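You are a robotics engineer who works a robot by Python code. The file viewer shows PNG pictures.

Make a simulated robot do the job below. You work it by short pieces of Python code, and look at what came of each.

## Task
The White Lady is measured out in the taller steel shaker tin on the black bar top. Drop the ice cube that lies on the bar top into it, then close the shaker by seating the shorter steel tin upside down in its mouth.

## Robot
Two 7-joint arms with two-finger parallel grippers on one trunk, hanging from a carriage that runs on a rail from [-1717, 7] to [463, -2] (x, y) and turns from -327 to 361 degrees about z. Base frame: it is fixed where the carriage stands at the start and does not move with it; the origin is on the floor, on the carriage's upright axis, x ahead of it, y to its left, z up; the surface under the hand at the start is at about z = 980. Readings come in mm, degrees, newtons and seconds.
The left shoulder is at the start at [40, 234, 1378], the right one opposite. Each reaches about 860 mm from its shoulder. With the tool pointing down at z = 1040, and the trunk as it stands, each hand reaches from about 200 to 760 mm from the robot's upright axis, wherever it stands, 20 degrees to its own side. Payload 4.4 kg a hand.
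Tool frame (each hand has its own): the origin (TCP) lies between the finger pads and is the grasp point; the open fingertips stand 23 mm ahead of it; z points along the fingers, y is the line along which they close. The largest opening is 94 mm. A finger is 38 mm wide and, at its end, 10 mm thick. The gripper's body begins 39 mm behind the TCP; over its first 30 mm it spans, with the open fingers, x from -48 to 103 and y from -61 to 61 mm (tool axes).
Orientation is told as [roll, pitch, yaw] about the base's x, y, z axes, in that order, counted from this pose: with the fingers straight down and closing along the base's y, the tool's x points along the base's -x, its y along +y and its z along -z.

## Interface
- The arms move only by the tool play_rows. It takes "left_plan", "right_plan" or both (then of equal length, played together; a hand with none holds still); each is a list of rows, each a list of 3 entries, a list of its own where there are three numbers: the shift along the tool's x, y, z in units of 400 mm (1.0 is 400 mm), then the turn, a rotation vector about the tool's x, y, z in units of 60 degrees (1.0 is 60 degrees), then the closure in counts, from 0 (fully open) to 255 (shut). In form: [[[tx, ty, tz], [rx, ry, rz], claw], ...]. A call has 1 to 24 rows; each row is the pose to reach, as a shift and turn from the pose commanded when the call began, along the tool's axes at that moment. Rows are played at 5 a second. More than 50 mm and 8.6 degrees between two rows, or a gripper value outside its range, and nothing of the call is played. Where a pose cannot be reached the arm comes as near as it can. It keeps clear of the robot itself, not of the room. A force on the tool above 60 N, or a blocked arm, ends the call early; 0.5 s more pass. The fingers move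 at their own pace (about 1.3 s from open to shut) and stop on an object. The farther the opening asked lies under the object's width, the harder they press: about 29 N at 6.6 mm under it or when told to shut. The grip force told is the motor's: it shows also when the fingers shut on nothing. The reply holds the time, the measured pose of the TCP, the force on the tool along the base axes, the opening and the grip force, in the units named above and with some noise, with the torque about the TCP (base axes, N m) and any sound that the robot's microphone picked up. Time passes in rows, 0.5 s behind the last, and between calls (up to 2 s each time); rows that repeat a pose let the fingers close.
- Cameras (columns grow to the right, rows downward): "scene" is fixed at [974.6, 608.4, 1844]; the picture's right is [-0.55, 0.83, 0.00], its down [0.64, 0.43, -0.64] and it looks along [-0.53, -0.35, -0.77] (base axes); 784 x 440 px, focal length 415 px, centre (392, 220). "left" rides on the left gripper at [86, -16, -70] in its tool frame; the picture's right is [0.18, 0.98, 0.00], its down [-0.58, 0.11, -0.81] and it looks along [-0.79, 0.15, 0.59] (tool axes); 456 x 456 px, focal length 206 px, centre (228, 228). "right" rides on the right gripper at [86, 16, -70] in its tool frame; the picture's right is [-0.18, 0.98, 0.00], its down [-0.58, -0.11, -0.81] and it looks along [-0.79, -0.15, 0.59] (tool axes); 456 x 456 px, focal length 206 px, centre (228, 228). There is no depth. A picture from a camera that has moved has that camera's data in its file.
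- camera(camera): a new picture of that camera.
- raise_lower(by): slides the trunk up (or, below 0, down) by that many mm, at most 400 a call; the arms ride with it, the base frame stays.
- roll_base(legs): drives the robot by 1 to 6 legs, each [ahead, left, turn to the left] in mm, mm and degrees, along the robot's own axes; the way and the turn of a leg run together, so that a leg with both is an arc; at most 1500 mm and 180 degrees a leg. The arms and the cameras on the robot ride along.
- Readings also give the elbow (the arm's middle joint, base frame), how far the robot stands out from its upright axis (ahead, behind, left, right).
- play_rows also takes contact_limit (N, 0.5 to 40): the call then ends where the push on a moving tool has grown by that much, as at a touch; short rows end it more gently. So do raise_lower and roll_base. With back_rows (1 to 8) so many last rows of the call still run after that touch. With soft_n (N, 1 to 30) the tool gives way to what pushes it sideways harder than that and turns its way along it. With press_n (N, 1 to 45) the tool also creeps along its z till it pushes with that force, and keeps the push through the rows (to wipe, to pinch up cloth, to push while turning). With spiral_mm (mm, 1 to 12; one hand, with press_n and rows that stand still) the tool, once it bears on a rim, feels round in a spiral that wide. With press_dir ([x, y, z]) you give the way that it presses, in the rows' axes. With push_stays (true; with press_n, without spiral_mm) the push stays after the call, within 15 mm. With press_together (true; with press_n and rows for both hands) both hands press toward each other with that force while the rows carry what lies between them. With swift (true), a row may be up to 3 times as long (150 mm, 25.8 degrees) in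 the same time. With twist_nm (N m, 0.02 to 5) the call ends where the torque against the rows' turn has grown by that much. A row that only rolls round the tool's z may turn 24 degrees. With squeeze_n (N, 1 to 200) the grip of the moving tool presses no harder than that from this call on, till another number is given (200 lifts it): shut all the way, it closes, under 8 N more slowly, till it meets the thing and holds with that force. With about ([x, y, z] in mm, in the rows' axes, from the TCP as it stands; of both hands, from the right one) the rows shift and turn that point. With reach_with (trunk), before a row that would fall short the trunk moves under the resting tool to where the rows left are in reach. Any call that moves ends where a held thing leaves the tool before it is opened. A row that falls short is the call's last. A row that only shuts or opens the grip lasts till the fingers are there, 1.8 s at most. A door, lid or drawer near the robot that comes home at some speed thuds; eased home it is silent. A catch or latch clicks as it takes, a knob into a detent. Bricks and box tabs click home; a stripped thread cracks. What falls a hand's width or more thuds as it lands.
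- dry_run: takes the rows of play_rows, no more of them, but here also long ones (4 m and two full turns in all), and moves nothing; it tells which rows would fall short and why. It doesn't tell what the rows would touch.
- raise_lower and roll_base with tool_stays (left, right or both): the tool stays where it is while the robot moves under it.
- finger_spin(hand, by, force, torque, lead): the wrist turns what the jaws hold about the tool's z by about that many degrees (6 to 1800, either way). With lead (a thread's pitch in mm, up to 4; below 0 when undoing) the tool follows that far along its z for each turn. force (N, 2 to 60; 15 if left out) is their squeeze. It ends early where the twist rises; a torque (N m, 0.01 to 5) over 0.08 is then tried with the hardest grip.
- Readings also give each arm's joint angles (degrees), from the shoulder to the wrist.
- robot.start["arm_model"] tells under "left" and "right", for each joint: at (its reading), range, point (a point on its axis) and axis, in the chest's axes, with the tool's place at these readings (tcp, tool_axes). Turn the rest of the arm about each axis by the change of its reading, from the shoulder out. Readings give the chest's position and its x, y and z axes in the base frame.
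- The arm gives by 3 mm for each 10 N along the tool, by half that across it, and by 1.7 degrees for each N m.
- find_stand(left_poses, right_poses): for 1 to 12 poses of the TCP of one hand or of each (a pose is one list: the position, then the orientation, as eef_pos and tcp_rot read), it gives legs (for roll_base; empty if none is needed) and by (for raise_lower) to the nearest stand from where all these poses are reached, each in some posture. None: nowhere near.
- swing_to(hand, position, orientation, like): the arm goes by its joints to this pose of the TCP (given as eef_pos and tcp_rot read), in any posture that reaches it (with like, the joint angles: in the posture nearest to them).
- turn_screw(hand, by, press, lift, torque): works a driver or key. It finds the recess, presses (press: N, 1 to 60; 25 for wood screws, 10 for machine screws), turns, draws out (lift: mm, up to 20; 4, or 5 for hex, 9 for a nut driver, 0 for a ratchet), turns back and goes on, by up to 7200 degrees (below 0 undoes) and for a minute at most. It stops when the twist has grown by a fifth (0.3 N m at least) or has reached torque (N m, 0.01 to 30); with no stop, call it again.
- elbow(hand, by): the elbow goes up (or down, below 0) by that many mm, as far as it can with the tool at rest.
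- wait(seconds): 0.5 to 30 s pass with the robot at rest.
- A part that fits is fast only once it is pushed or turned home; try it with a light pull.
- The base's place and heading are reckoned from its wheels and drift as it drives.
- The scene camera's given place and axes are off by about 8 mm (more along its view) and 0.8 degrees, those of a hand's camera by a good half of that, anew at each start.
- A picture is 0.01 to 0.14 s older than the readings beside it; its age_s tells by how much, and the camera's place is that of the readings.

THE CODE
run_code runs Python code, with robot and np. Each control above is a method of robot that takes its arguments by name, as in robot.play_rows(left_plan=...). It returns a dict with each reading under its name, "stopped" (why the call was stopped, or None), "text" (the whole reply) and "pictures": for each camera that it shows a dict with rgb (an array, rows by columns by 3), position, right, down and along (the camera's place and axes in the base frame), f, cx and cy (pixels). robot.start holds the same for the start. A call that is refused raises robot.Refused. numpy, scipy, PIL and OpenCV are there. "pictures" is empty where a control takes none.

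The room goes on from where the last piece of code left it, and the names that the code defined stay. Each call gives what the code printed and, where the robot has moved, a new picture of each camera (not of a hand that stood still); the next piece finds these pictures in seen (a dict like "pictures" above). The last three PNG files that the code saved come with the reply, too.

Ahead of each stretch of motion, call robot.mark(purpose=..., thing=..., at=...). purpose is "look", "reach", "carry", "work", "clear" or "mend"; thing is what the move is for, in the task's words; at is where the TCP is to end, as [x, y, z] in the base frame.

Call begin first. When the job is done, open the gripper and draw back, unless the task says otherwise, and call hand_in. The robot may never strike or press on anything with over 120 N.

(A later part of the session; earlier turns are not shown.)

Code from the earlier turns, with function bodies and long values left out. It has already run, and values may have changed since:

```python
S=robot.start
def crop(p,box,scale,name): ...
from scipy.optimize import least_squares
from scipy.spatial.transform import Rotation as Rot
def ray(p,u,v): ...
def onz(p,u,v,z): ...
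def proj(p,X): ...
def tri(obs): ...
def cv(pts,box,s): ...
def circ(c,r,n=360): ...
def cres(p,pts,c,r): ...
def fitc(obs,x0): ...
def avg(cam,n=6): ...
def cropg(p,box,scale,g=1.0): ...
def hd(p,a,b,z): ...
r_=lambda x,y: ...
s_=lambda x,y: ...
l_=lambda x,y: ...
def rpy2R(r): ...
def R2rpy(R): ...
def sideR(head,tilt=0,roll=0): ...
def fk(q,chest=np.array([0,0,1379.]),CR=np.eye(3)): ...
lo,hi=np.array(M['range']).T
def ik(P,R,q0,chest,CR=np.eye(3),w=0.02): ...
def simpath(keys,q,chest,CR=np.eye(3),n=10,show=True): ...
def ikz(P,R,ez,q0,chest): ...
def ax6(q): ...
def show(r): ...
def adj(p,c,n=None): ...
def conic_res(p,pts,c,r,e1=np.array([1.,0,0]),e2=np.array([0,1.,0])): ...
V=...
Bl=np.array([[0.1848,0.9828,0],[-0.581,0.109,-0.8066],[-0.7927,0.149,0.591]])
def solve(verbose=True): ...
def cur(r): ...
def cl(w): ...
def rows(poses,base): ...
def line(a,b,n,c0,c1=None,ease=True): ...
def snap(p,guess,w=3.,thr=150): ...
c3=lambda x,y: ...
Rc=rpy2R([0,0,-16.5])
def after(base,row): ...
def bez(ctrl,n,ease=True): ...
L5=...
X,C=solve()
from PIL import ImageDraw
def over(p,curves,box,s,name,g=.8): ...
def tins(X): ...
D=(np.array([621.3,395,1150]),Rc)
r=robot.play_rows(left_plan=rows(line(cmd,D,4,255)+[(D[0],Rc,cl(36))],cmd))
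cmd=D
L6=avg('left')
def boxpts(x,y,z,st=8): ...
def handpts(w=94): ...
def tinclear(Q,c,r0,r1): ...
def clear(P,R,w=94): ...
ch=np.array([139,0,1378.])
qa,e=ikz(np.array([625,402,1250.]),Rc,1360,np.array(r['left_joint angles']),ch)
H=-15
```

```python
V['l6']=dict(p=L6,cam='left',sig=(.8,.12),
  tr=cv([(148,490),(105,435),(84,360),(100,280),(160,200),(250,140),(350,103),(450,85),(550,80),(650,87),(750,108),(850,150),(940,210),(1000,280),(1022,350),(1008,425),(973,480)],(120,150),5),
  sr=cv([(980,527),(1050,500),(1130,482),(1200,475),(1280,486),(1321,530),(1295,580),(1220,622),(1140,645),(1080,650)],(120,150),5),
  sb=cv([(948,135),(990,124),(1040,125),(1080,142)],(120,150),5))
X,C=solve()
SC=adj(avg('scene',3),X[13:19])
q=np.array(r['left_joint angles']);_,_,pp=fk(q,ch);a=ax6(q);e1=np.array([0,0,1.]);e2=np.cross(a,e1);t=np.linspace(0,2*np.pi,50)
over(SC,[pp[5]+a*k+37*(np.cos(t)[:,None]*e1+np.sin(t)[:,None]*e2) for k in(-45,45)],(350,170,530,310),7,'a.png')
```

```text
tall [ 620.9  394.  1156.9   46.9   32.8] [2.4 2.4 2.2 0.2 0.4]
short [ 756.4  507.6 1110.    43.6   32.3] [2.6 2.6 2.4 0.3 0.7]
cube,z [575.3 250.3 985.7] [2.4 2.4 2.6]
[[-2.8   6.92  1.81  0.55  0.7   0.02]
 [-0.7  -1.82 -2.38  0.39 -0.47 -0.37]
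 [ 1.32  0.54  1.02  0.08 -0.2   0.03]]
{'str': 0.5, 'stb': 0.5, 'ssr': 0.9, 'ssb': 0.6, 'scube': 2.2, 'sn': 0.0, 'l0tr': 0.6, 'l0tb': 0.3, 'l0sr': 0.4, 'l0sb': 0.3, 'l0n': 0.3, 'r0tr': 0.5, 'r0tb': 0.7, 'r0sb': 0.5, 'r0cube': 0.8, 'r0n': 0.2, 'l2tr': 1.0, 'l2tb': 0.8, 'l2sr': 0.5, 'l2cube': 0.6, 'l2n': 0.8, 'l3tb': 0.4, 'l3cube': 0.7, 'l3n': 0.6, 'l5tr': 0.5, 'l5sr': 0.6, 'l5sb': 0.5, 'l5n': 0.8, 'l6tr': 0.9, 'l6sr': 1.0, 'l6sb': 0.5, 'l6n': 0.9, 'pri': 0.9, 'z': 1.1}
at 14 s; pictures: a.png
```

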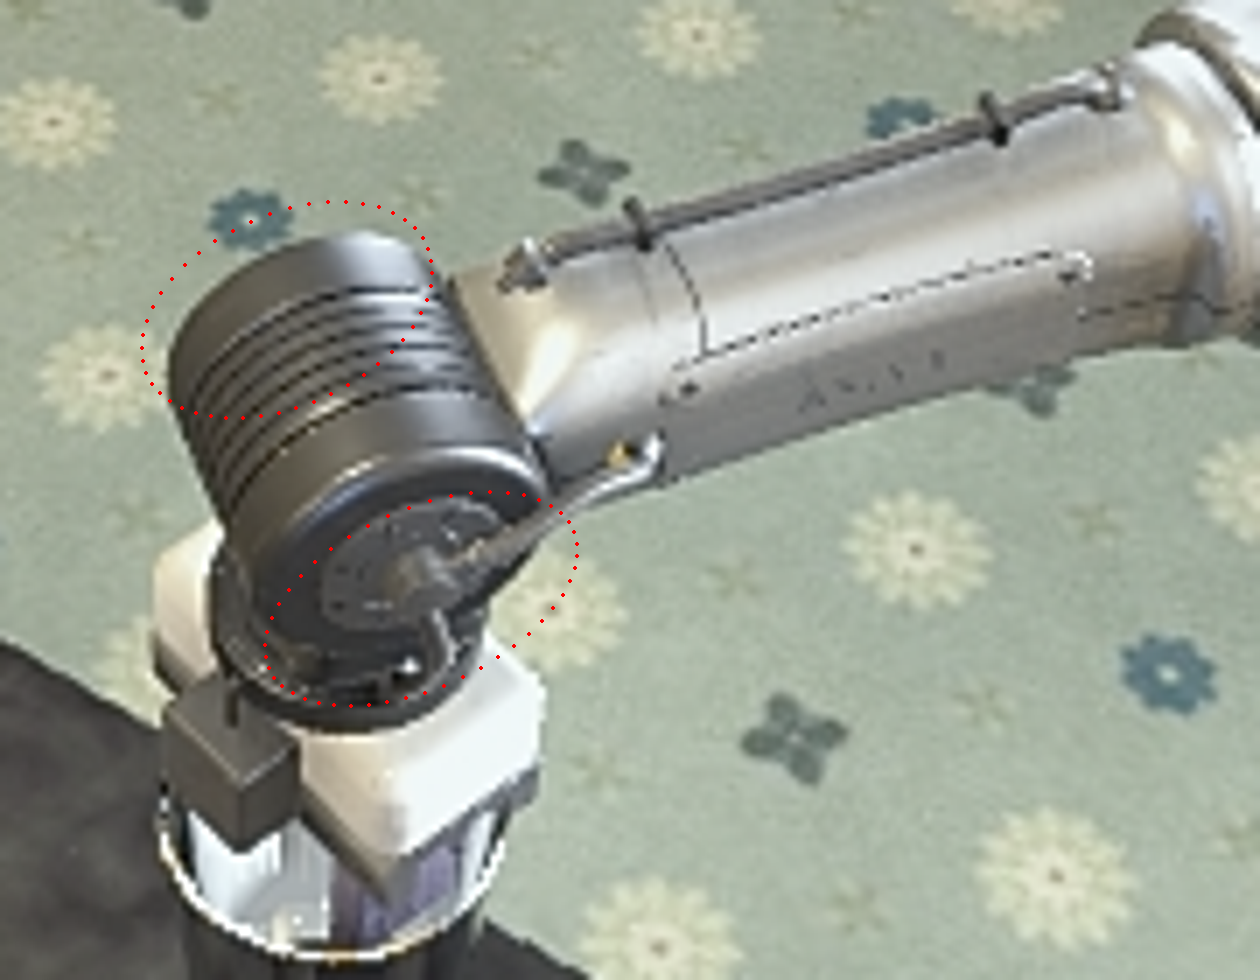

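```python
def ony0(p,uv,pose):
    o,d=ray(p,*uv);P,R=pose;o=R.T@(o-P);d=R.T@d;return (o-d*o[1]/d[1]).round()
print(ony0(SC,(420+506/5,437/5),cur(S)),ony0(SC,(420+485/5,523/5),cur(S)),ony0(SC,(350+201/7,170+747/7),cur(r)),ony0(SC,(350+207/7,170+817/7),cur(r)))
def ikn(P,R,q):
    q=np.array(q,float)
    for it in range(25):
        p,rr,_=fk(q,ch);e=np.r_[P-p,Rot.from_matrix(R@rr.T).as_rotvec()*300]
        if np.linalg.norm(e)<.05:break
        J=np.zeros((6,7))
        for i in range(7):
            q2=q.copy();q2[i]+=.01;p2,r2,_=fk(q2,ch);J[:,i]=np.r_[p2-p,Rot.from_matrix(r2@rr.T).as_rotvec()*300]/.01
        dq=J.T@np.linalg.solve(J@J.T+.05*np.eye(6),e);q=np.clip(q+dq*min(1,5/np.abs(dq).max()),lo,hi)
    return q,np.linalg.norm(e)
H=-15;hv=np.array([np.cos(np.radians(H)),np.sin(np.radians(H)),0]);St=np.array([X[5],X[6],0])
Pb=St-hv*75+[0,0,1185]
qb,e=ikz(Pb,sideR(H,8),1325,np.array([55,70,-85,85,-105,-30,7.]),ch);print(Pb,qb.round(),e)
qa,e=ikz(np.array([627,405,1260.]),Rc,1362,qa,ch)
for s in np.linspace(0,1,11):
    p,R,pts=fk(qa*(1-s)+qb*s,ch);print(p.round(),R[:,2].round(2),R[:,0].round(2),clear(p,R))
keys=[(Pb,sideR(H,8)),(St-hv*75+[0,0,1070],sideR(H,10)),(St-hv*9+[0,0,1050],sideR(H,6)),(St-hv*25+[0,0,1220],sideR(H,6)),(np.array([680,460,1280]),sideR(H,0,-90)),(np.array([612,396,1245]),sideR(H,-6,180)),(np.array([612,396,1190]),sideR(H,-6,180))]
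q=qb
for a_,b_ in zip(keys[:-1],keys[1:]):
    for i,(p,R,c) in enumerate(line(a_,b_,8,0)):
        q,e=ikn(p,R,q)
        if i%4==3:print(p.round(),q.round(),round(e,1),fk(q,ch)[2][3].round(),clear(p,R))
```

```text
[-42.   0. -81.] [-38.   0. -46.] [-45.   0. -82.] [-44.   0. -48.]
[ 683.96751059  527.00213676 1185.        ] [  23.   83.  -45.   97. -112.  -13.   11.] 1.3015215258025685e-12
[ 627.  405. 1260.] [-0. -0. -1.] [-0.96  0.28 -0.  ] [80, 140, 255]
[ 666.  454. 1240.] [ 0.25  0.19 -0.95] [-0.95  0.24 -0.2 ] [42, 124, 217]
[ 697.  504. 1238.] [ 0.46  0.39 -0.79] [-0.88  0.3  -0.37] [52, 82, 200]
[ 716.  546. 1250.] [ 0.63  0.55 -0.56] [-0.78  0.45 -0.44] [80, 75, 203]
[ 727.  573. 1271.] [ 0.75  0.61 -0.28] [-0.66  0.64 -0.39] [92, 94, 220]
[ 731.  581. 1291.] [ 0.83  0.55 -0.01] [-0.54  0.81 -0.21] [93, 119, 238]
[ 730.  573. 1302.] [0.9  0.4  0.18] [-0.42  0.9   0.07] [92, 114, 232]
[ 724.  555. 1296.] [0.94 0.19 0.27] [-0.29  0.87  0.41] [85, 105, 214]
[ 715.  535. 1272.] [ 0.97 -0.03  0.23] [-0.15  0.68  0.72] [69, 95, 199]
[ 702.  523. 1233.] [ 0.98 -0.19  0.08] [-0.    0.36  0.93] [54, 76, 175]
[ 684.  527. 1185.] [ 0.96 -0.26 -0.14] [ 0.13 -0.04  0.99] [33, 60, 146]
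[ 684.  527. 1128.] [  22.   78.  -48.   92. -116.  -16.   12.] 0.0 [ 236.  596. 1294.] [31, 27, 89]
[ 684.  527. 1070.] [  23.   73.  -52.   85. -121.  -20.   14.] 0.0 [ 248.  585. 1262.] [35, 26, 33]
[ 716.  518. 1060.] [  28.   67.  -55.   79. -127.  -20.   18.] 0.0 [ 274.  570. 1239.] [36, 9, 21]
[ 748.  510. 1050.] [  34.   62.  -59.   71. -131.  -22.   22.] 0.0 [ 303.  552. 1221.] [36, 2, 9]
[ 740.  512. 1135.] [  34.   70.  -53.   84. -126.  -13.   20.] 0.0 [ 278.  578. 1264.] [31, 4, 94]
[ 732.  514. 1220.] [  39.   77.  -52.   92. -124.   -6.   23.] 0.0 [ 260.  595. 1308.] [49, 63, 179]
[ 706.  487. 1250.] [ 27.  81. -40. 102. -87.  -7.  32.] 0.0 [ 237.  601. 1319.] [49, 81, 201]
[ 680.  460. 1280.] [ 25.  86. -39. 112. -57. -15.  49.] 0.0 [ 221.  606. 1346.] [57, 108, 232]
[ 646.  428. 1262.] [ 17.  88. -38. 119. -64. -25.  99.] 0.0 [ 211.  608. 1357.] [31, 104, 164]
[ 612.  396. 1245.] [ 13.  89. -40. 126. -63. -37. 139.] 0.0 [ 208.  608. 1356.] [4, 140, 138]
[ 612.  396. 1218.] [ 11.  86. -42. 124. -68. -38. 140.] 0.0 [ 211.  606. 1336.] [6, 117, 110]
[ 612.  396. 1190.] [ 10.  83. -43. 121. -73. -38. 142.] 0.0 [ 213.  603. 1315.] [-3, 98, 83]
at 14 s; pictures: none, as the robot has not moved
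```

```python
def handpts(w=94): return np.vstack([boxpts((-19,19),(w/2,w/2+16),(-39,23)),boxpts((-19,19),(-w/2-16,-w/2),(-39,23)),boxpts((-32,32),(-66,66),(-110,-39)),boxpts((-48,-30),(-22,22),(-85,-45)),boxpts((30,110),(-42,10),(-105,-52))])
U=np.array([624,402,1262.])
poses=[([621,394.5,1166],Rc,cl(36)),([621,394.5,1192],Rc,cl(36)),([621,395,1220],Rc,cl(45)),([622,398,1246],Rc,cl(70)),(U,Rc,0)]
robot.mark(purpose='clear',thing='ice cube',at=U.tolist())
r=robot.play_rows(left_plan=rows(poses,cmd));show(r);cmd=(U,Rc)
L7=avg('left');cropg(L7,(150,20,370,220),6,.8).save('a.png')
```

```text
stopped None
  clock 15.7
  left_eef_pos [627.2, 403.9, 1263.1]
  left_tcp_rot [-0.1, -0.3, -16.3]
  left_force [0.4, -0.8, 0.1]
  left_torque [0.02, 0.01, 0.03]
  left_gripper_width 94.1
  left_finger_force 0.0
  left_joint angles [84.5, 67.8, -75.2, 104.4, 90.5, -99.8, 20.1]
  left_elbow [346.4, 568.9, 1367.7]
  chest position [138.2, -1.2, 1377.0]
  robot x, y, heading [138.7, 0.2, -0.2]
at 16 s; pictures: scene, left, a.png
```

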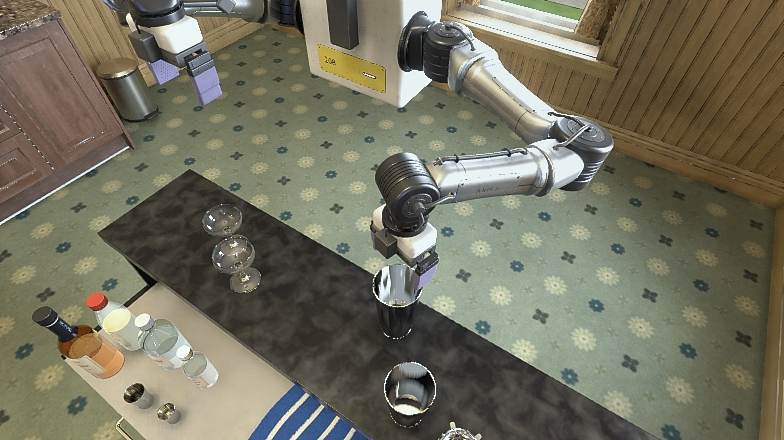

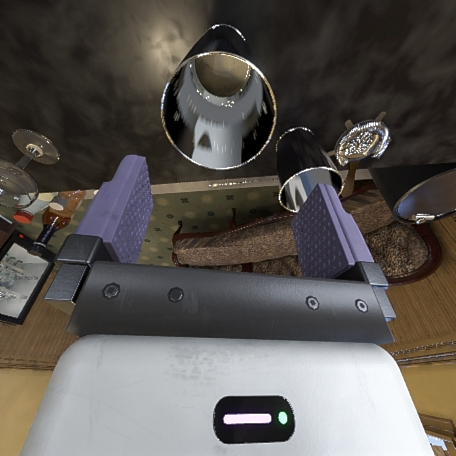

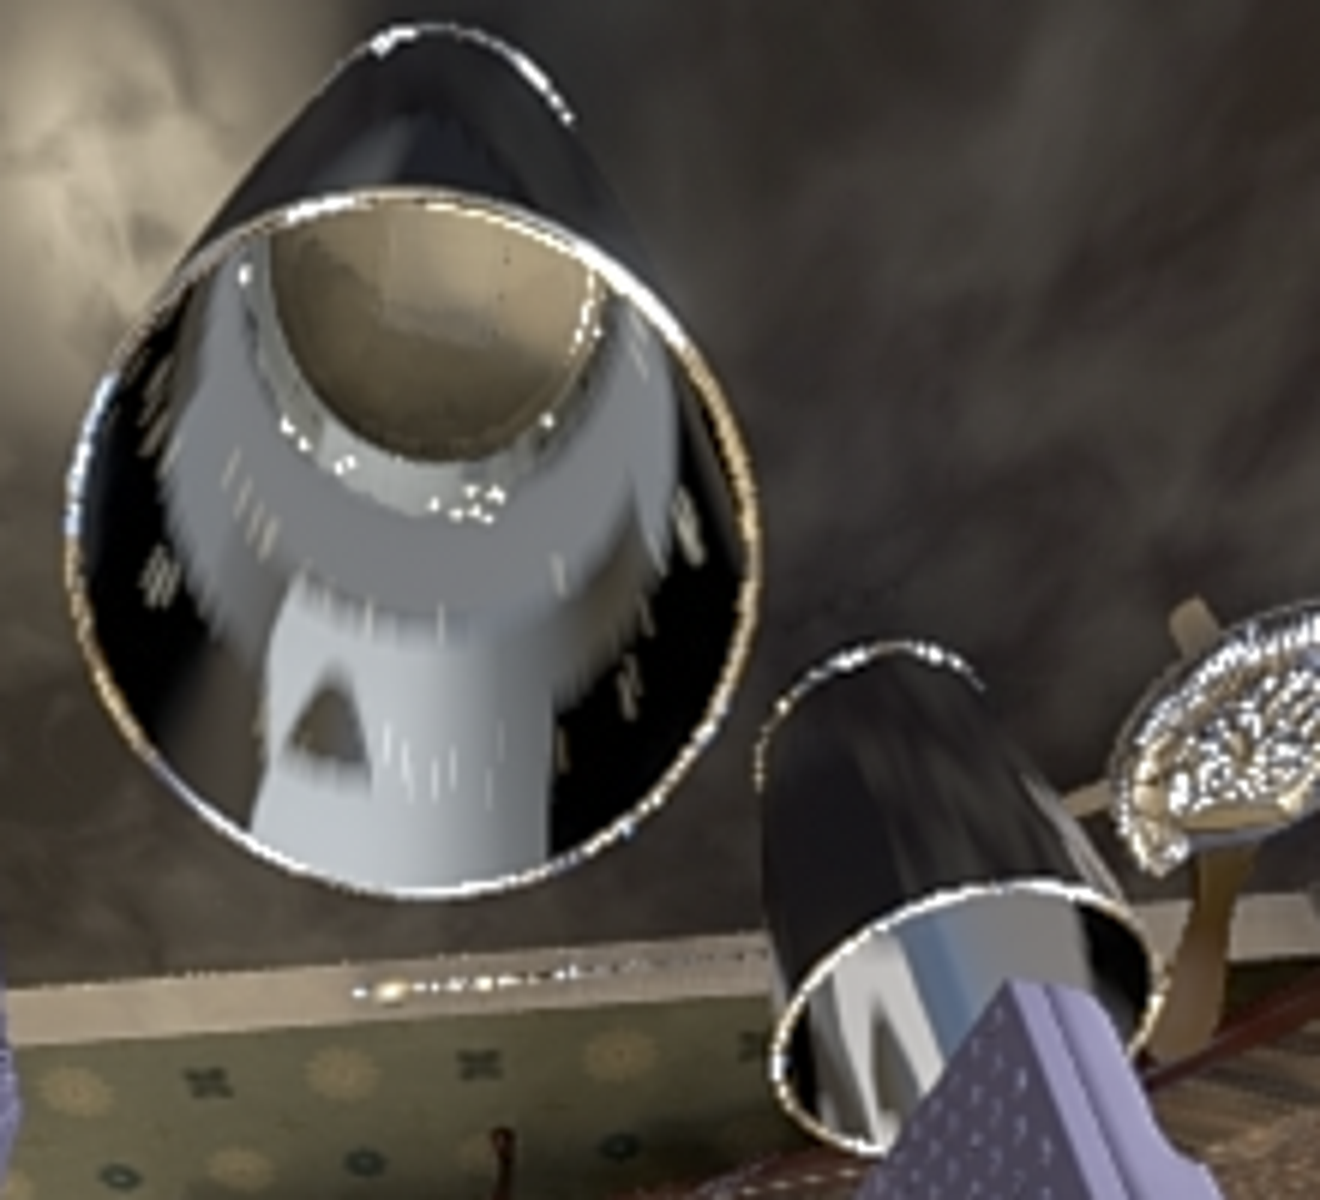

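```python
V['l7']=dict(p=L7,cam='left',sig=(.8,.12),
  tr=cv([(72,520),(100,400),(150,320),(220,250),(310,210),(400,195),(500,212),(590,258),(680,340),(735,450),(752,560),(735,670),(690,765),(625,830),(530,877),(420,892),(320,877),(220,828),(135,745),(88,640)],(150,20),6),
  sr=cv([(779,1070),(795,1005),(850,945),(920,906),(1000,887),(1070,891),(1130,925),(1160,985),(1140,1050),(800,1122),(865,1150)],(150,20),6),
  sb=cv([(759,770),(780,708),(850,660),(890,647),(932,654),(975,680)],(150,20),6),
  tb=cv([(385,42),(430,27),(480,40),(530,70),(568,118)],(150,20),6))
X,C=solve()
H=-17;hv=np.array([np.cos(np.radians(H)),np.sin(np.radians(H)),0]);St=np.array([X[5],X[6],0])
Pb=St-hv*72+[0,0,1175];Rb=sideR(H,8)
qb,e=ikz(Pb,Rb,1325,qb,ch);print(Pb,qb.round(),e);qa=np.array(r['left_joint angles'])
cs=np.array([clear(*fk(qa*(1-s)+qb*s,ch)[:2]) for s in np.linspace(0,1,31)]);print(cs.min(0))
if cs.min()>25 and e<1:
    robot.mark(purpose='reach',thing='shorter steel tin',at=(St-hv*9+[0,0,1050]).tolist())
    r=robot.swing_to(hand='left',position=Pb.tolist(),orientation=R2rpy(Rb).tolist(),like=qb.tolist());show(r);cmd=(Pb,Rb)
```

```text
tall [ 621.1  394.3 1156.6   46.9   33.1] [2.3 2.3 2.2 0.2 0.4]
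short [ 757.   508.1 1109.7   43.8   32.5] [2.6 2.6 2.3 0.2 0.6]
cube,z [575.4 250.4 985.5] [2.4 2.4 2.5]
[[-2.87  6.77  0.05  0.53  0.72  0.04]
 [-0.6  -2.07 -2.2   0.35 -0.45 -0.39]
 [ 1.28  0.59  0.83  0.07 -0.2   0.04]]
{'str': 0.6, 'stb': 0.4, 'ssr': 0.8, 'ssb': 0.5, 'scube': 2.3, 'sn': 0.0, 'l0tr': 0.6, 'l0tb': 0.4, 'l0sr': 0.4, 'l0sb': 0.3, 'l0n': 0.3, 'r0tr': 0.5, 'r0tb': 0.6, 'r0sb': 0.4, 'r0cube': 0.8, 'r0n': 0.2, 'l2tr': 1.0, 'l2tb': 0.8, 'l2sr': 0.6, 'l2cube': 0.5, 'l2n': 0.8, 'l3tb': 0.6, 'l3cube': 0.8, 'l3n': 0.6, 'l5tr': 0.5, 'l5sr': 0.7, 'l5sb': 0.4, 'l5n': 0.8, 'l6tr': 0.9, 'l6sr': 1.0, 'l6sb': 0.4, 'l6n': 0.9, 'l7tr': 0.7, 'l7tb': 0.6, 'l7sr': 0.8, 'l7sb': 0.4, 'l7n': 0.3, 'pri': 0.8, 'z': 1.1}
[ 688.09734334  529.15783451 1175.        ] [  34.   82.  -57.   94. -122.  -15.   22.] 5.06187323688588e-13
[ 32  50 152]
stopped None
  clock 21.2
  left_eef_pos [687.0, 528.2, 1175.3]
  left_tcp_rot [0.3, 82.2, 163.5]
  left_force [0.2, 0.4, 0.5]
  left_torque [0.0, -0.02, -0.02]
  left_gripper_width 94.1
  left_finger_force 0.1
  left_joint angles [32.2, 82.4, -55.5, 93.8, -120.6, -15.7, 20.5]
  left_elbow [231.8, 600.9, 1325.1]
  chest position [138.9, -0.5, 1379.8]
  robot x, y, heading [138.7, 0.2, -0.2]
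at 21 s; pictures: scene, left
```

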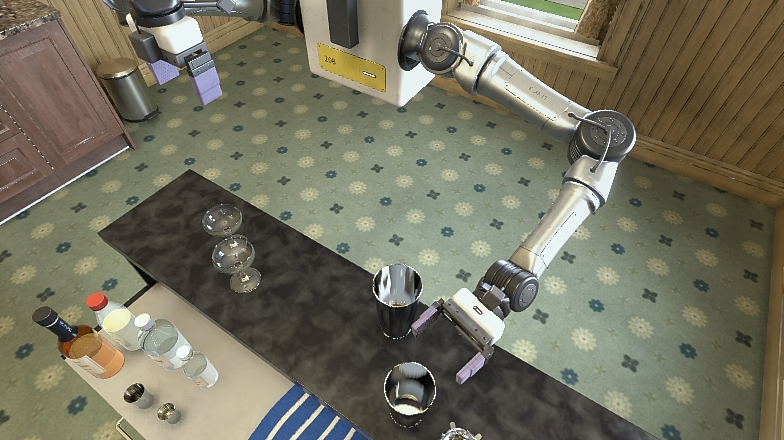

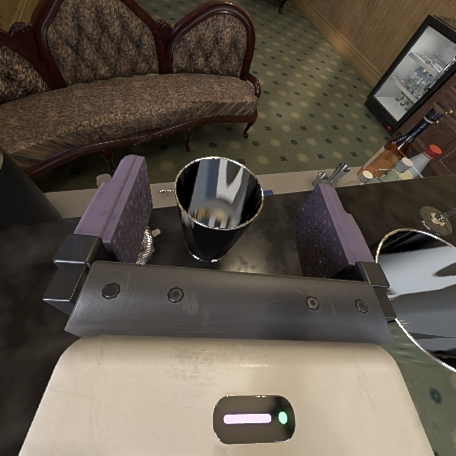

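```python
L8=avg('left');print(L8['position'])
cropg(L8,(160,145,280,275),9,.8).save('a.png')
cropg(L8,(360,215,456,385),7,.8).save('b.png')
SC=adj(avg('scene',3),X[13:19]);P_,R_=cur(r)
over(SC,[np.array([[86,-16,-70],[19,47,23],[19,-47,23],[103,-16,-70],[103,-16,-39],[0,0,0],[0,0,-39]])@R_.T+P_],(400,250,550,390),8,'c.png')
```

```text
[ 636.   561.2 1270.6]
at 21 s; pictures: a.png, b.png, c.png
```

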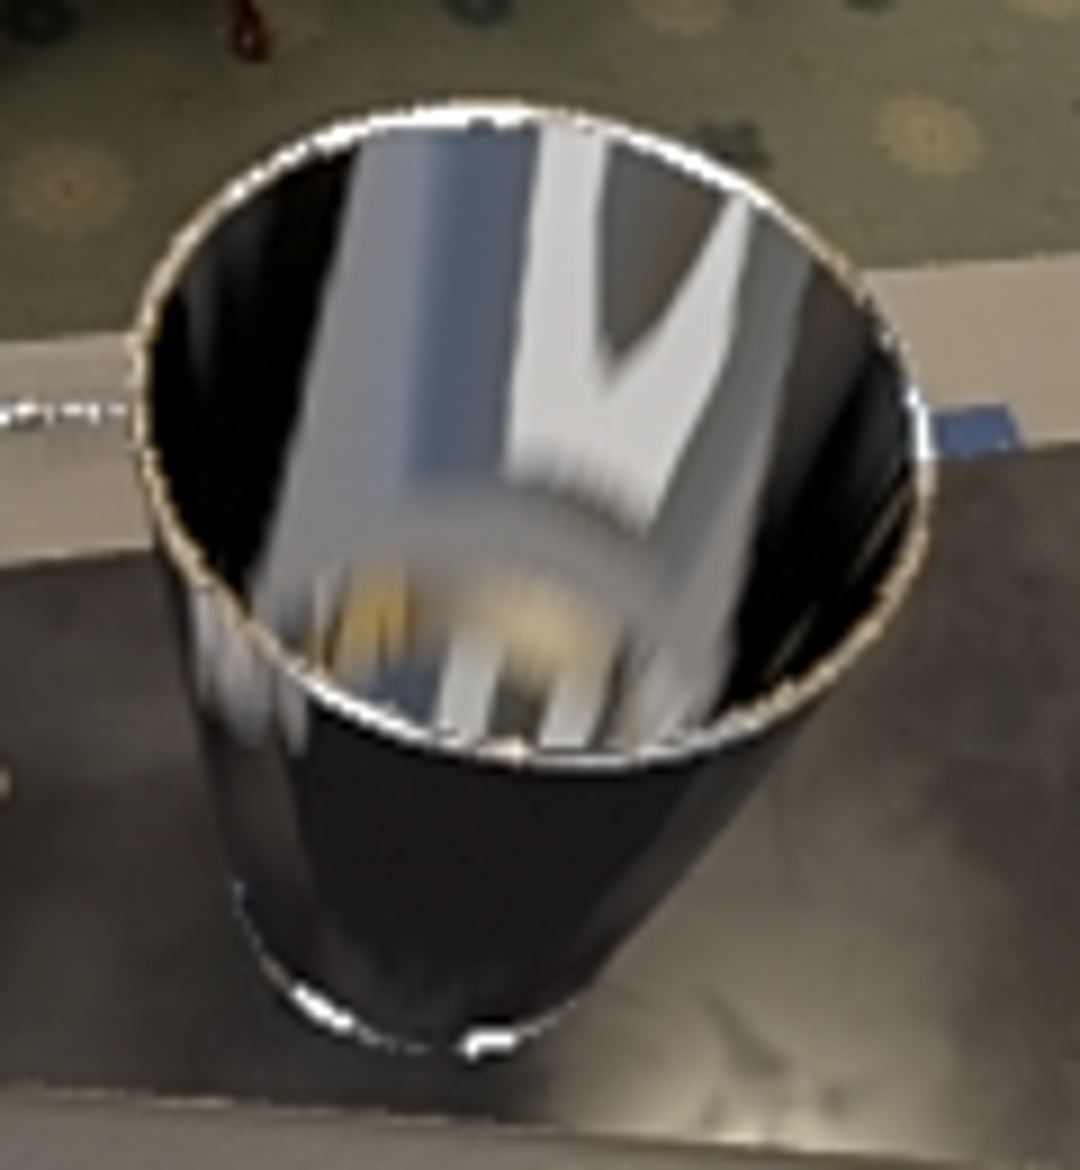

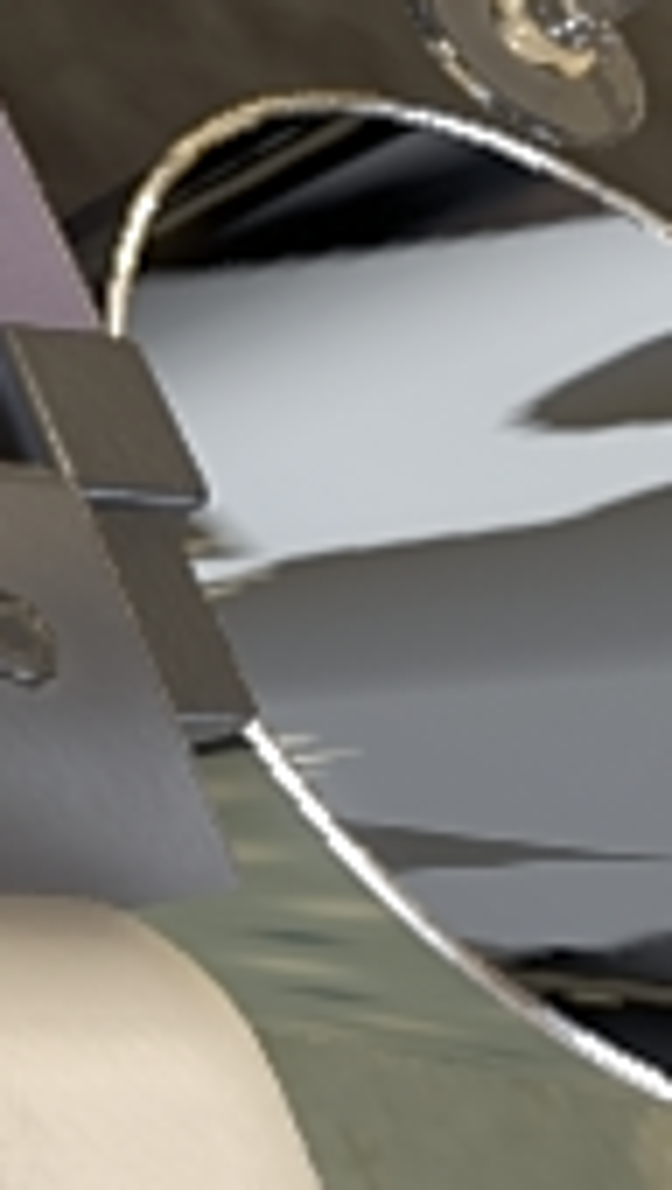

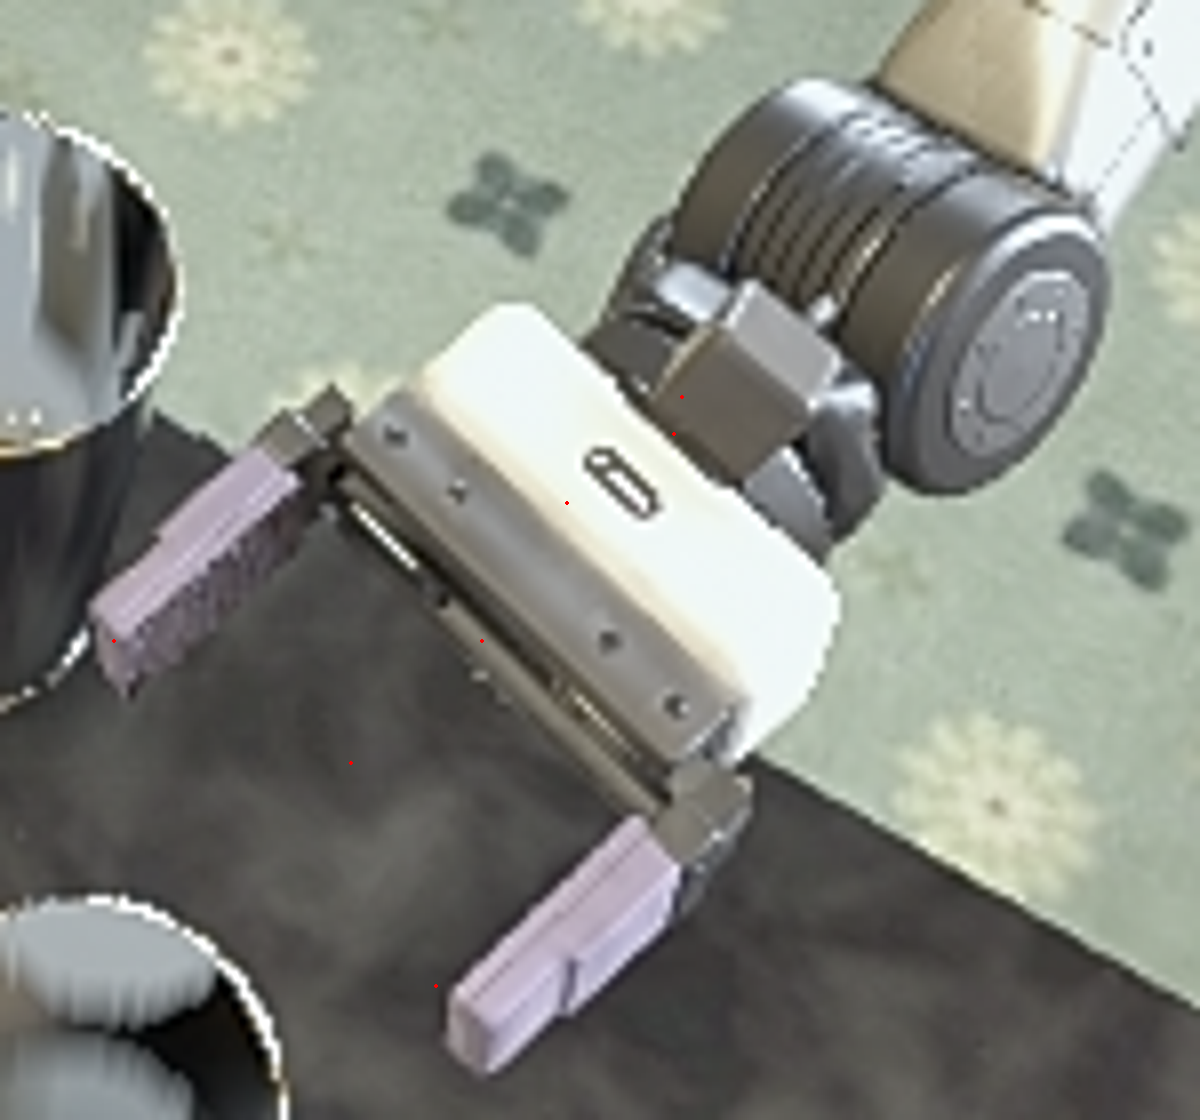

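```python
V['l8']=dict(p=L8,cam='left',sig=(.8,.12),
  sr=cv([(140,400),(152,300),(195,232),(245,185),(320,143),(400,119),(490,112),(580,122),(680,158),(750,197),(850,285),(915,400),(924,480),(905,570),(860,645),(780,710),(690,748),(600,763),(510,757),(420,737),(340,700),(250,630),(195,570),(155,490)],(160,145),9),
  sb=cv([(240,895),(270,965),(322,1008),(395,1044),(490,1045),(555,1022)],(160,145),9),
  tr=cv([(118,315),(140,220),(185,152),(250,113),(330,102),(420,117),(530,157),(640,217),(275,765),(350,855),(430,935),(520,1003),(620,1066)],(360,215),7))
X,C=solve()
def handpts(w=94): return np.vstack([boxpts((-19,19),(w/2,w/2+16),(-39,23),4),boxpts((-19,19),(-w/2-16,-w/2),(-39,23),4),boxpts((-32,32),(-66,66),(-110,-39)),boxpts((-48,-30),(-22,22),(-85,-45)),boxpts((70,115),(-36,4),(-100,-56))])
St=np.array([X[5],X[6],0]);Rg=sideR(H,5);Pg=St-hv*7+[0,0,1046]
Pm=St-hv*52+[0,0,1056]
pts=bez([cmd[0],St-hv*74+[0,0,1085],St-hv*72+[0,0,1065],Pm],6)
poses=[(p,o[1],0) for p,o in zip(pts,line(cmd,(Pm,Rg),6,0))]
for p,R,c in poses+line((Pm,Rg),(Pg,Rg),3,0):print(p.round(),clear(p,R))
print(robot.dry_run(left_plan=rows(poses+[(Pg,Rg,0)],cmd))['text'])
```

```text
tall [ 621.6  393.9 1157.6   46.9   33. ] [1.5 0.7 1.7 0.2 0.3]
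short [ 757.5  507.9 1110.8   43.9   32.5] [1.7 0.7 1.8 0.2 0.5]
cube,z [576.1 250.1 986.8] [1.6 1.  2.1]
[[-3.16  6.41 -1.48  0.55  0.69 -0.  ]
 [-1.2  -1.17 -2.01  0.27 -0.36 -0.43]
 [ 1.21  0.97  1.    0.04 -0.18  0.05]]
{'str': 0.6, 'stb': 0.4, 'ssr': 0.8, 'ssb': 0.5, 'scube': 2.3, 'sn': 0.0, 'l0tr': 0.6, 'l0tb': 0.3, 'l0sr': 0.4, 'l0sb': 0.3, 'l0n': 0.4, 'r0tr': 0.5, 'r0tb': 0.6, 'r0sb': 0.4, 'r0cube': 0.7, 'r0n': 0.2, 'l2tr': 1.0, 'l2tb': 0.8, 'l2sr': 0.6, 'l2cube': 0.4, 'l2n': 0.9, 'l3tb': 0.6, 'l3cube': 0.8, 'l3n': 0.6, 'l5tr': 0.5, 'l5sr': 0.7, 'l5sb': 0.4, 'l5n': 0.9, 'l6tr': 0.9, 'l6sr': 1.0, 'l6sb': 0.4, 'l6n': 0.9, 'l7tr': 0.7, 'l7tb': 0.5, 'l7sr': 0.8, 'l7sb': 0.4, 'l7n': 0.3, 'l8tr': 0.7, 'l8sr': 0.7, 'l8sb': 0.4, 'l8n': 0.5, 'pri': 0.8, 'z': 1.4}
[ 688.  529. 1160.] [36, 37, 136]
[ 688.  529. 1138.] [36, 26, 114]
[ 688.  529. 1112.] [36, 23, 87]
[ 690.  529. 1086.] [38, 21, 61]
[ 697.  527. 1065.] [40, 19, 40]
[ 708.  523. 1056.] [40, 13, 30]
[ 720.  519. 1053.] [41, 8, 27]
[ 738.  514. 1049.] [41, 6, 23]
[ 751.  510. 1046.] [41, 1, 20]
every row is in reach
at 21 s; pictures: scene
```

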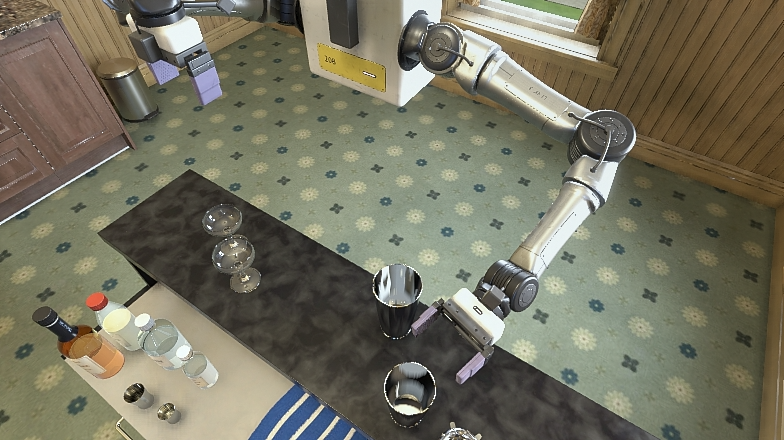

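```python
Pg=St-hv*11+[0,0,1044];Pm=St-hv*52+[0,0,1050]
pts=bez([cmd[0],St-hv*74+[0,0,1085],St-hv*72+[0,0,1060],Pm],6)
poses=[(p,o[1],0) for p,o in zip(pts,line(cmd,(Pm,Rg),6,0))]
robot.mark(purpose='reach',thing='shorter steel tin',at=Pg.tolist())
r=robot.play_rows(left_plan=rows(poses,cmd));show(r);cmd=(Pm,Rg)
L9=avg('left');print(L9['position'])
over(adj(L9,X[19:25]),tins(X),(100,0,380,280),4,'a.png')
```

```text
stopped None
  clock 22.9
  left_eef_pos [708.2, 522.9, 1050.0]
  left_tcp_rot [2.0, 85.1, 164.8]
  left_force [-0.1, -1.0, 0.6]
  left_torque [0.04, 0.05, 0.02]
  left_gripper_width 94.1
  left_finger_force 0.1
  left_joint angles [30.5, 67.3, -61.3, 75.0, -127.7, -28.6, 20.4]
  left_elbow [278.4, 570.9, 1241.5]
  chest position [138.9, -0.5, 1379.8]
  robot x, y, heading [138.7, 0.2, -0.2]
[ 653.8  556.8 1141. ]
at 23 s; pictures: scene, left, a.png
```

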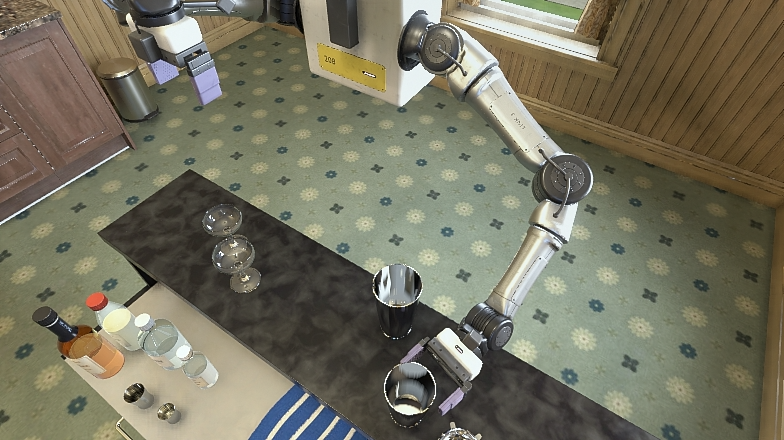

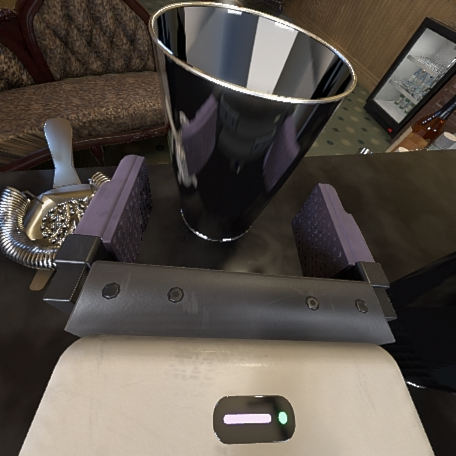

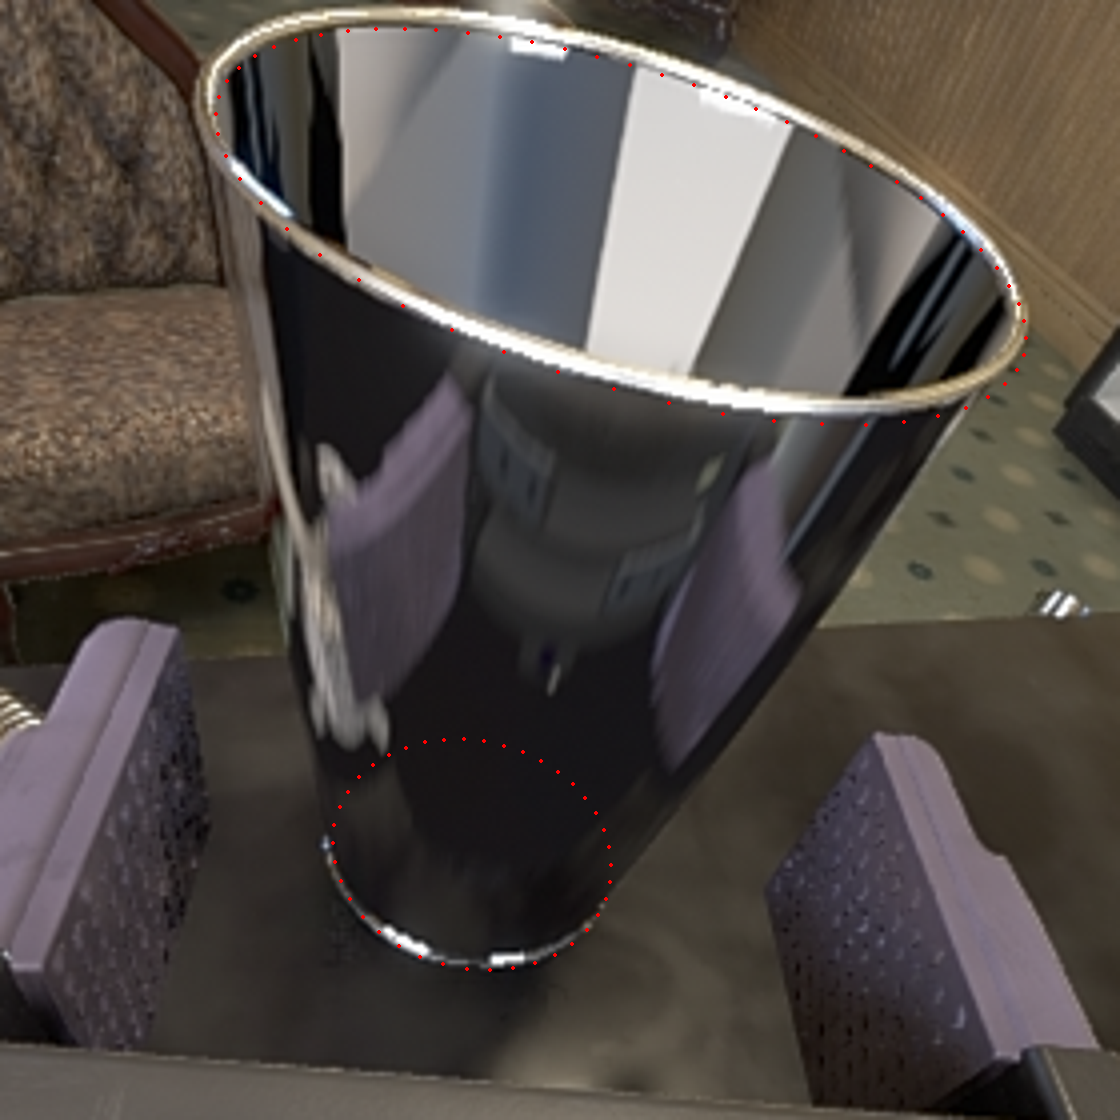

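```python
V['l9']=dict(p=L9,cam='left',sig=(.8,.12),
  sr=cv([(206,100),(230,52),(300,24),(400,16),(500,24),(600,46),(700,78),(800,120),(900,174),(980,240),(1018,315),(990,372),(920,399),(830,407),(720,397),(600,370),(480,329),(380,286),(290,226),(230,165)],(100,0),4),
  sb=cv([(327,845),(350,900),(405,942),(450,961),(505,960),(580,935)],(100,0),4))
X,C=solve(False);print(X[:13].round(1),X[19:25].round(2))
St=np.array([X[5],X[6],0]);Pg=St-hv*11+[0,0,1045]
robot.mark(purpose='reach',thing='shorter steel tin',at=Pg.tolist())
r=robot.play_rows(left_plan=rows(line(cmd,(Pg,Rg),4,0)+[(Pg,Rg,255)],cmd),squeeze_n=200);show(r);cmd=(Pg,Rg)
L10=avg('left');print(L10['position']);rG=r
over(adj(L10,X[19:25]),tins(X),(100,0,456,280),4,'a.png')
```

```text
[ 621.9  394.1 1157.8   46.9   33.   758.   508.  1110.9   43.9   32.8
  576.2  250.4  987.2] [-0.78 -0.99 -1.95  0.25 -0.44 -0.36]
stopped None
  clock 25.2
  left_eef_pos [747.8, 511.2, 1046.0]
  left_tcp_rot [2.7, 84.9, 165.6]
  left_force [-0.5, 0.3, 0.5]
  left_torque [-0.03, 0.01, 0.02]
  left_gripper_width 79.3
  left_finger_force 29.2
  left_joint angles [37.1, 61.8, -64.6, 68.2, -132.3, -27.1, 24.8]
  left_elbow [311.8, 551.2, 1224.9]
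  chest position [138.9, -0.5, 1379.8]
  robot x, y, heading [138.7, 0.2, -0.2]
[ 690.9  545.8 1138.3]
at 25 s; pictures: scene, left, a.png
```

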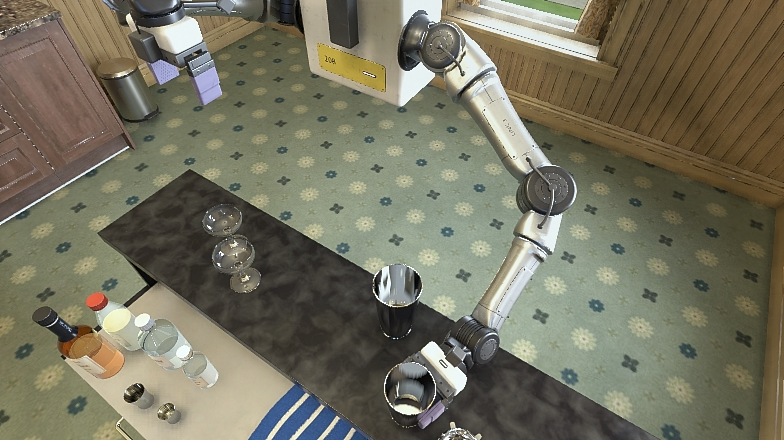

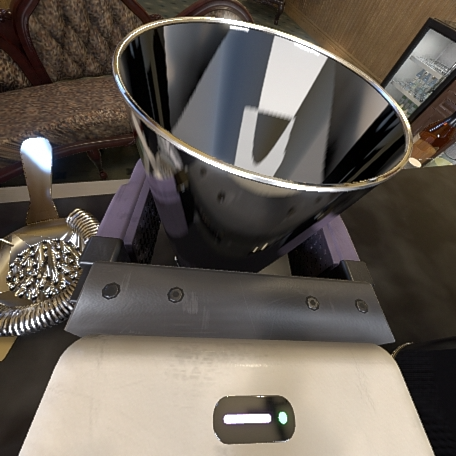

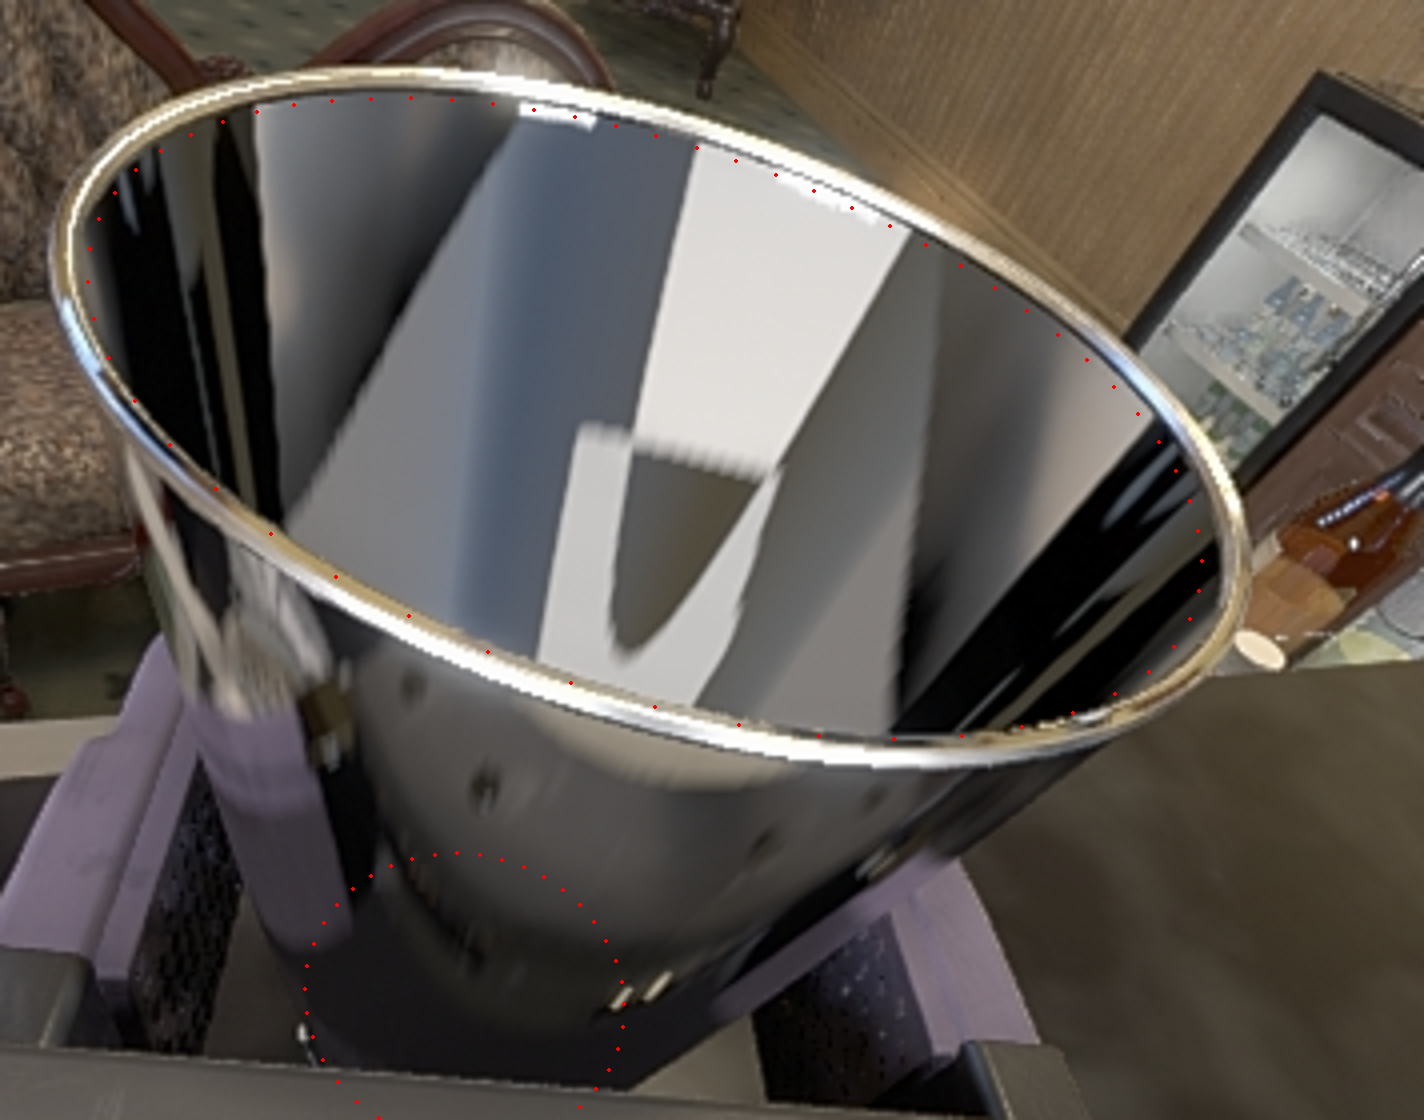

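```python
def toolcam_of(p,rr):
    P,R=cur(rr);return dict(position=np.array([86,-16,-70.]),right=Bl[0],down=Bl[1],along=Bl[2],f=p['f'],cx=p['cx'],cy=p['cy'],rgb=p['rgb'])
P_,R_=cur(rG);print('cam in tool',R_.T@(L10['position']-P_))
def rimfit(pts,cam,rad,x0=(64,0,5,0,-5)):
    def fr(x):
        B=Rot.from_euler('zy',[x[3],-x[4]],degrees=True).as_matrix();return B
    f=lambda x:conic_res(cam,pts,x[:3],rad,fr(x)[:,1],fr(x)[:,2])
    s=least_squares(f,x0);return s.x,fr(s.x),np.sqrt(np.mean(s.fun**2))
TC=adj(toolcam_of(L10,rG),X[19:25])
rp=cv([(64,250),(90,180),(160,122),(250,91),(350,79),(450,80),(550,94),(650,117),(750,150),(850,192),(950,240),(1050,300),(1140,372),(1205,455),(1236,560),(1210,650),(1130,712),(1030,745),(900,756),(780,745),(660,721),(540,685),(420,636),(300,571),(190,490),(115,405),(72,325)],(100,0),4)
xr,Br,e=rimfit(rp,TC,X[8]);print('rim in tool',xr.round(1),Br[:,0].round(3),e,'expected',(R_.T@(X[5:8]-P_)).round(1),R_[2].round(3))
def tinpts(xr,Br):
    t=np.linspace(0,2*np.pi,36);return np.vstack([xr[:3]-Br[:,0]*h+(45-12*h/130)*(np.cos(t)[:,None]*Br[:,1]+np.sin(t)[:,None]*Br[:,2]) for h in np.linspace(0,130,14)])
Rf=sideR(H,-5,180);Tt=X[:3].copy()
Ph=Tt+[0,0,16]-Rf@xr[:3];print(Ph)
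n=24
pts=bez([Pg,Pg+[0,0,170],Pg+[-10,-5,260],Ph+[15,15,55],Ph],n)
zs=np.r_[0,0,np.cumsum(np.r_[6,[8.4]*20,6])]
poses=[(p,Rot.from_rotvec(-hv*a,degrees=True).as_matrix()@Rg,255) for p,a in zip(pts,zs)]
q=np.array(r['left_joint angles'])
for p,R,c in poses:
    Q=tinpts(xr,Br)@R.T+p;q,e=ikn(p,R,q);print(p.round(),clear(p,R,80)[::2],round(tinclear(Q,Tt,X[4],X[3])),round(Q[:,2].min()-981),q.round(),round(e,1))
pl=rows(poses,cmd);print(pl[-2:],robot.dry_run(left_plan=pl)['text'])
```

```text
cam in tool [ 86.2705078  -15.96492071 -72.50228127]
rim in tool [66.8 -0.   4.4 -0.  -5.2] [ 0.996 -0.    -0.09 ] 0.5348047803880236 expected [65.6  0.3  4.9] [ 0.996  0.004 -0.089]
[ 612.09094046  397.15903889 1239.95753874]
[ 748.  511. 1054.] [40, 28] 87 9 [  37.   63.  -64.   70. -132.  -26.   24.] 0.0
[ 747.  511. 1064.] [39, 38] 87 19 [  37.   64.  -64.   71. -131.  -25.   24.] 0.0
[ 747.  511. 1076.] [41, 48] 91 28 [  39.   65.  -65.   73. -131.  -24.   30.] 0.0
[ 747.  511. 1089.] [37, 59] 94 38 [  42.   67.  -68.   75. -130.  -24.   39.] 0.0
[ 747.  511. 1104.] [34, 70] 86 52 [  44.   68.  -70.   76. -130.  -24.   49.] 0.0
[ 746.  510. 1120.] [32, 79] 78 67 [  47.   70.  -72.   78. -129.  -24.   58.] 0.0
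[ 745.  510. 1137.] [32, 91] 70 85 [  49.   71.  -74.   80. -129.  -23.   67.] 0.0
[ 743.  508. 1154.] [44, 104] 62 106 [  52.   73.  -76.   82. -128.  -23.   76.] 0.0
[ 741.  507. 1172.] [49, 119] 55 128 [  54.   74.  -77.   84. -128.  -22.   85.] 0.0
[ 738.  504. 1190.] [55, 136] 51 152 [  57.   76.  -78.   86. -127.  -22.   93.] 0.0
[ 733.  501. 1208.] [56, 155] 51 178 [  59.   77.  -79.   89. -126.  -21.  101.] 0.0
[ 727.  496. 1226.] [58, 174] 55 203 [  60.   79.  -79.   92. -124.  -19.  107.] 0.0
[ 719.  489. 1242.] [48, 194] 65 216 [  61.   81.  -78.   95. -120.  -18.  113.] 0.0
[ 709.  481. 1256.] [44, 202] 79 221 [  61.   83.  -77.   99. -114.  -17.  115.] 0.0
[ 697.  471. 1266.] [52, 209] 87 223 [  60.   84.  -76.  103. -106.  -17.  116.] 0.0
[ 684.  460. 1273.] [52, 206] 83 223 [ 59.  86. -76. 107. -97. -17. 115.] 0.0
[ 671.  449. 1276.] [45, 196] 70 221 [ 58.  87. -76. 111. -88. -19. 114.] 0.0
[ 658.  438. 1276.] [45, 185] 50 217 [ 58.  89. -76. 114. -81. -21. 115.] 0.0
[ 646.  428. 1274.] [37, 174] 36 213 [ 57.  90. -77. 118. -76. -23. 117.] 0.0
[ 636.  419. 1269.] [17, 163] 31 208 [ 56.  90. -78. 120. -72. -26. 121.] 0.0
[ 627.  411. 1263.] [5, 153] 27 203 [ 55.  90. -78. 122. -70. -29. 126.] 0.0
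[ 620.  404. 1255.] [5, 145] 22 199 [ 54.  90. -79. 124. -68. -31. 132.] 0.0
[ 615.  400. 1248.] [9, 139] 19 196 [ 53.  90. -80. 125. -67. -34. 138.] 0.0
[ 612.  397. 1240.] [11, 135] 16 193 [ 52.  89. -81. 125. -67. -35. 143.] 0.0
[[[0.4839670240945296, 0.3629504749468718, -0.2787355612821862], [-0.25275165396820876, 1.9368975713999688e-16, -2.888964624466063], 255], [[0.4645883052399129, 0.3716803542538239, -0.28194860840700725], [0.2614672282429744, -2.9233774604095494e-17, 2.9885840942752364], 255]] left hand would fall short: row 24 (row 24: joint 7 at its end (1 is at the shoulder); short by 1.0 mm and 55.0 degrees; another posture of the arm reaches the last pose; with reach_with the robot looks for a place from which the rows are in reach)
at 25 s; pictures: scene
```

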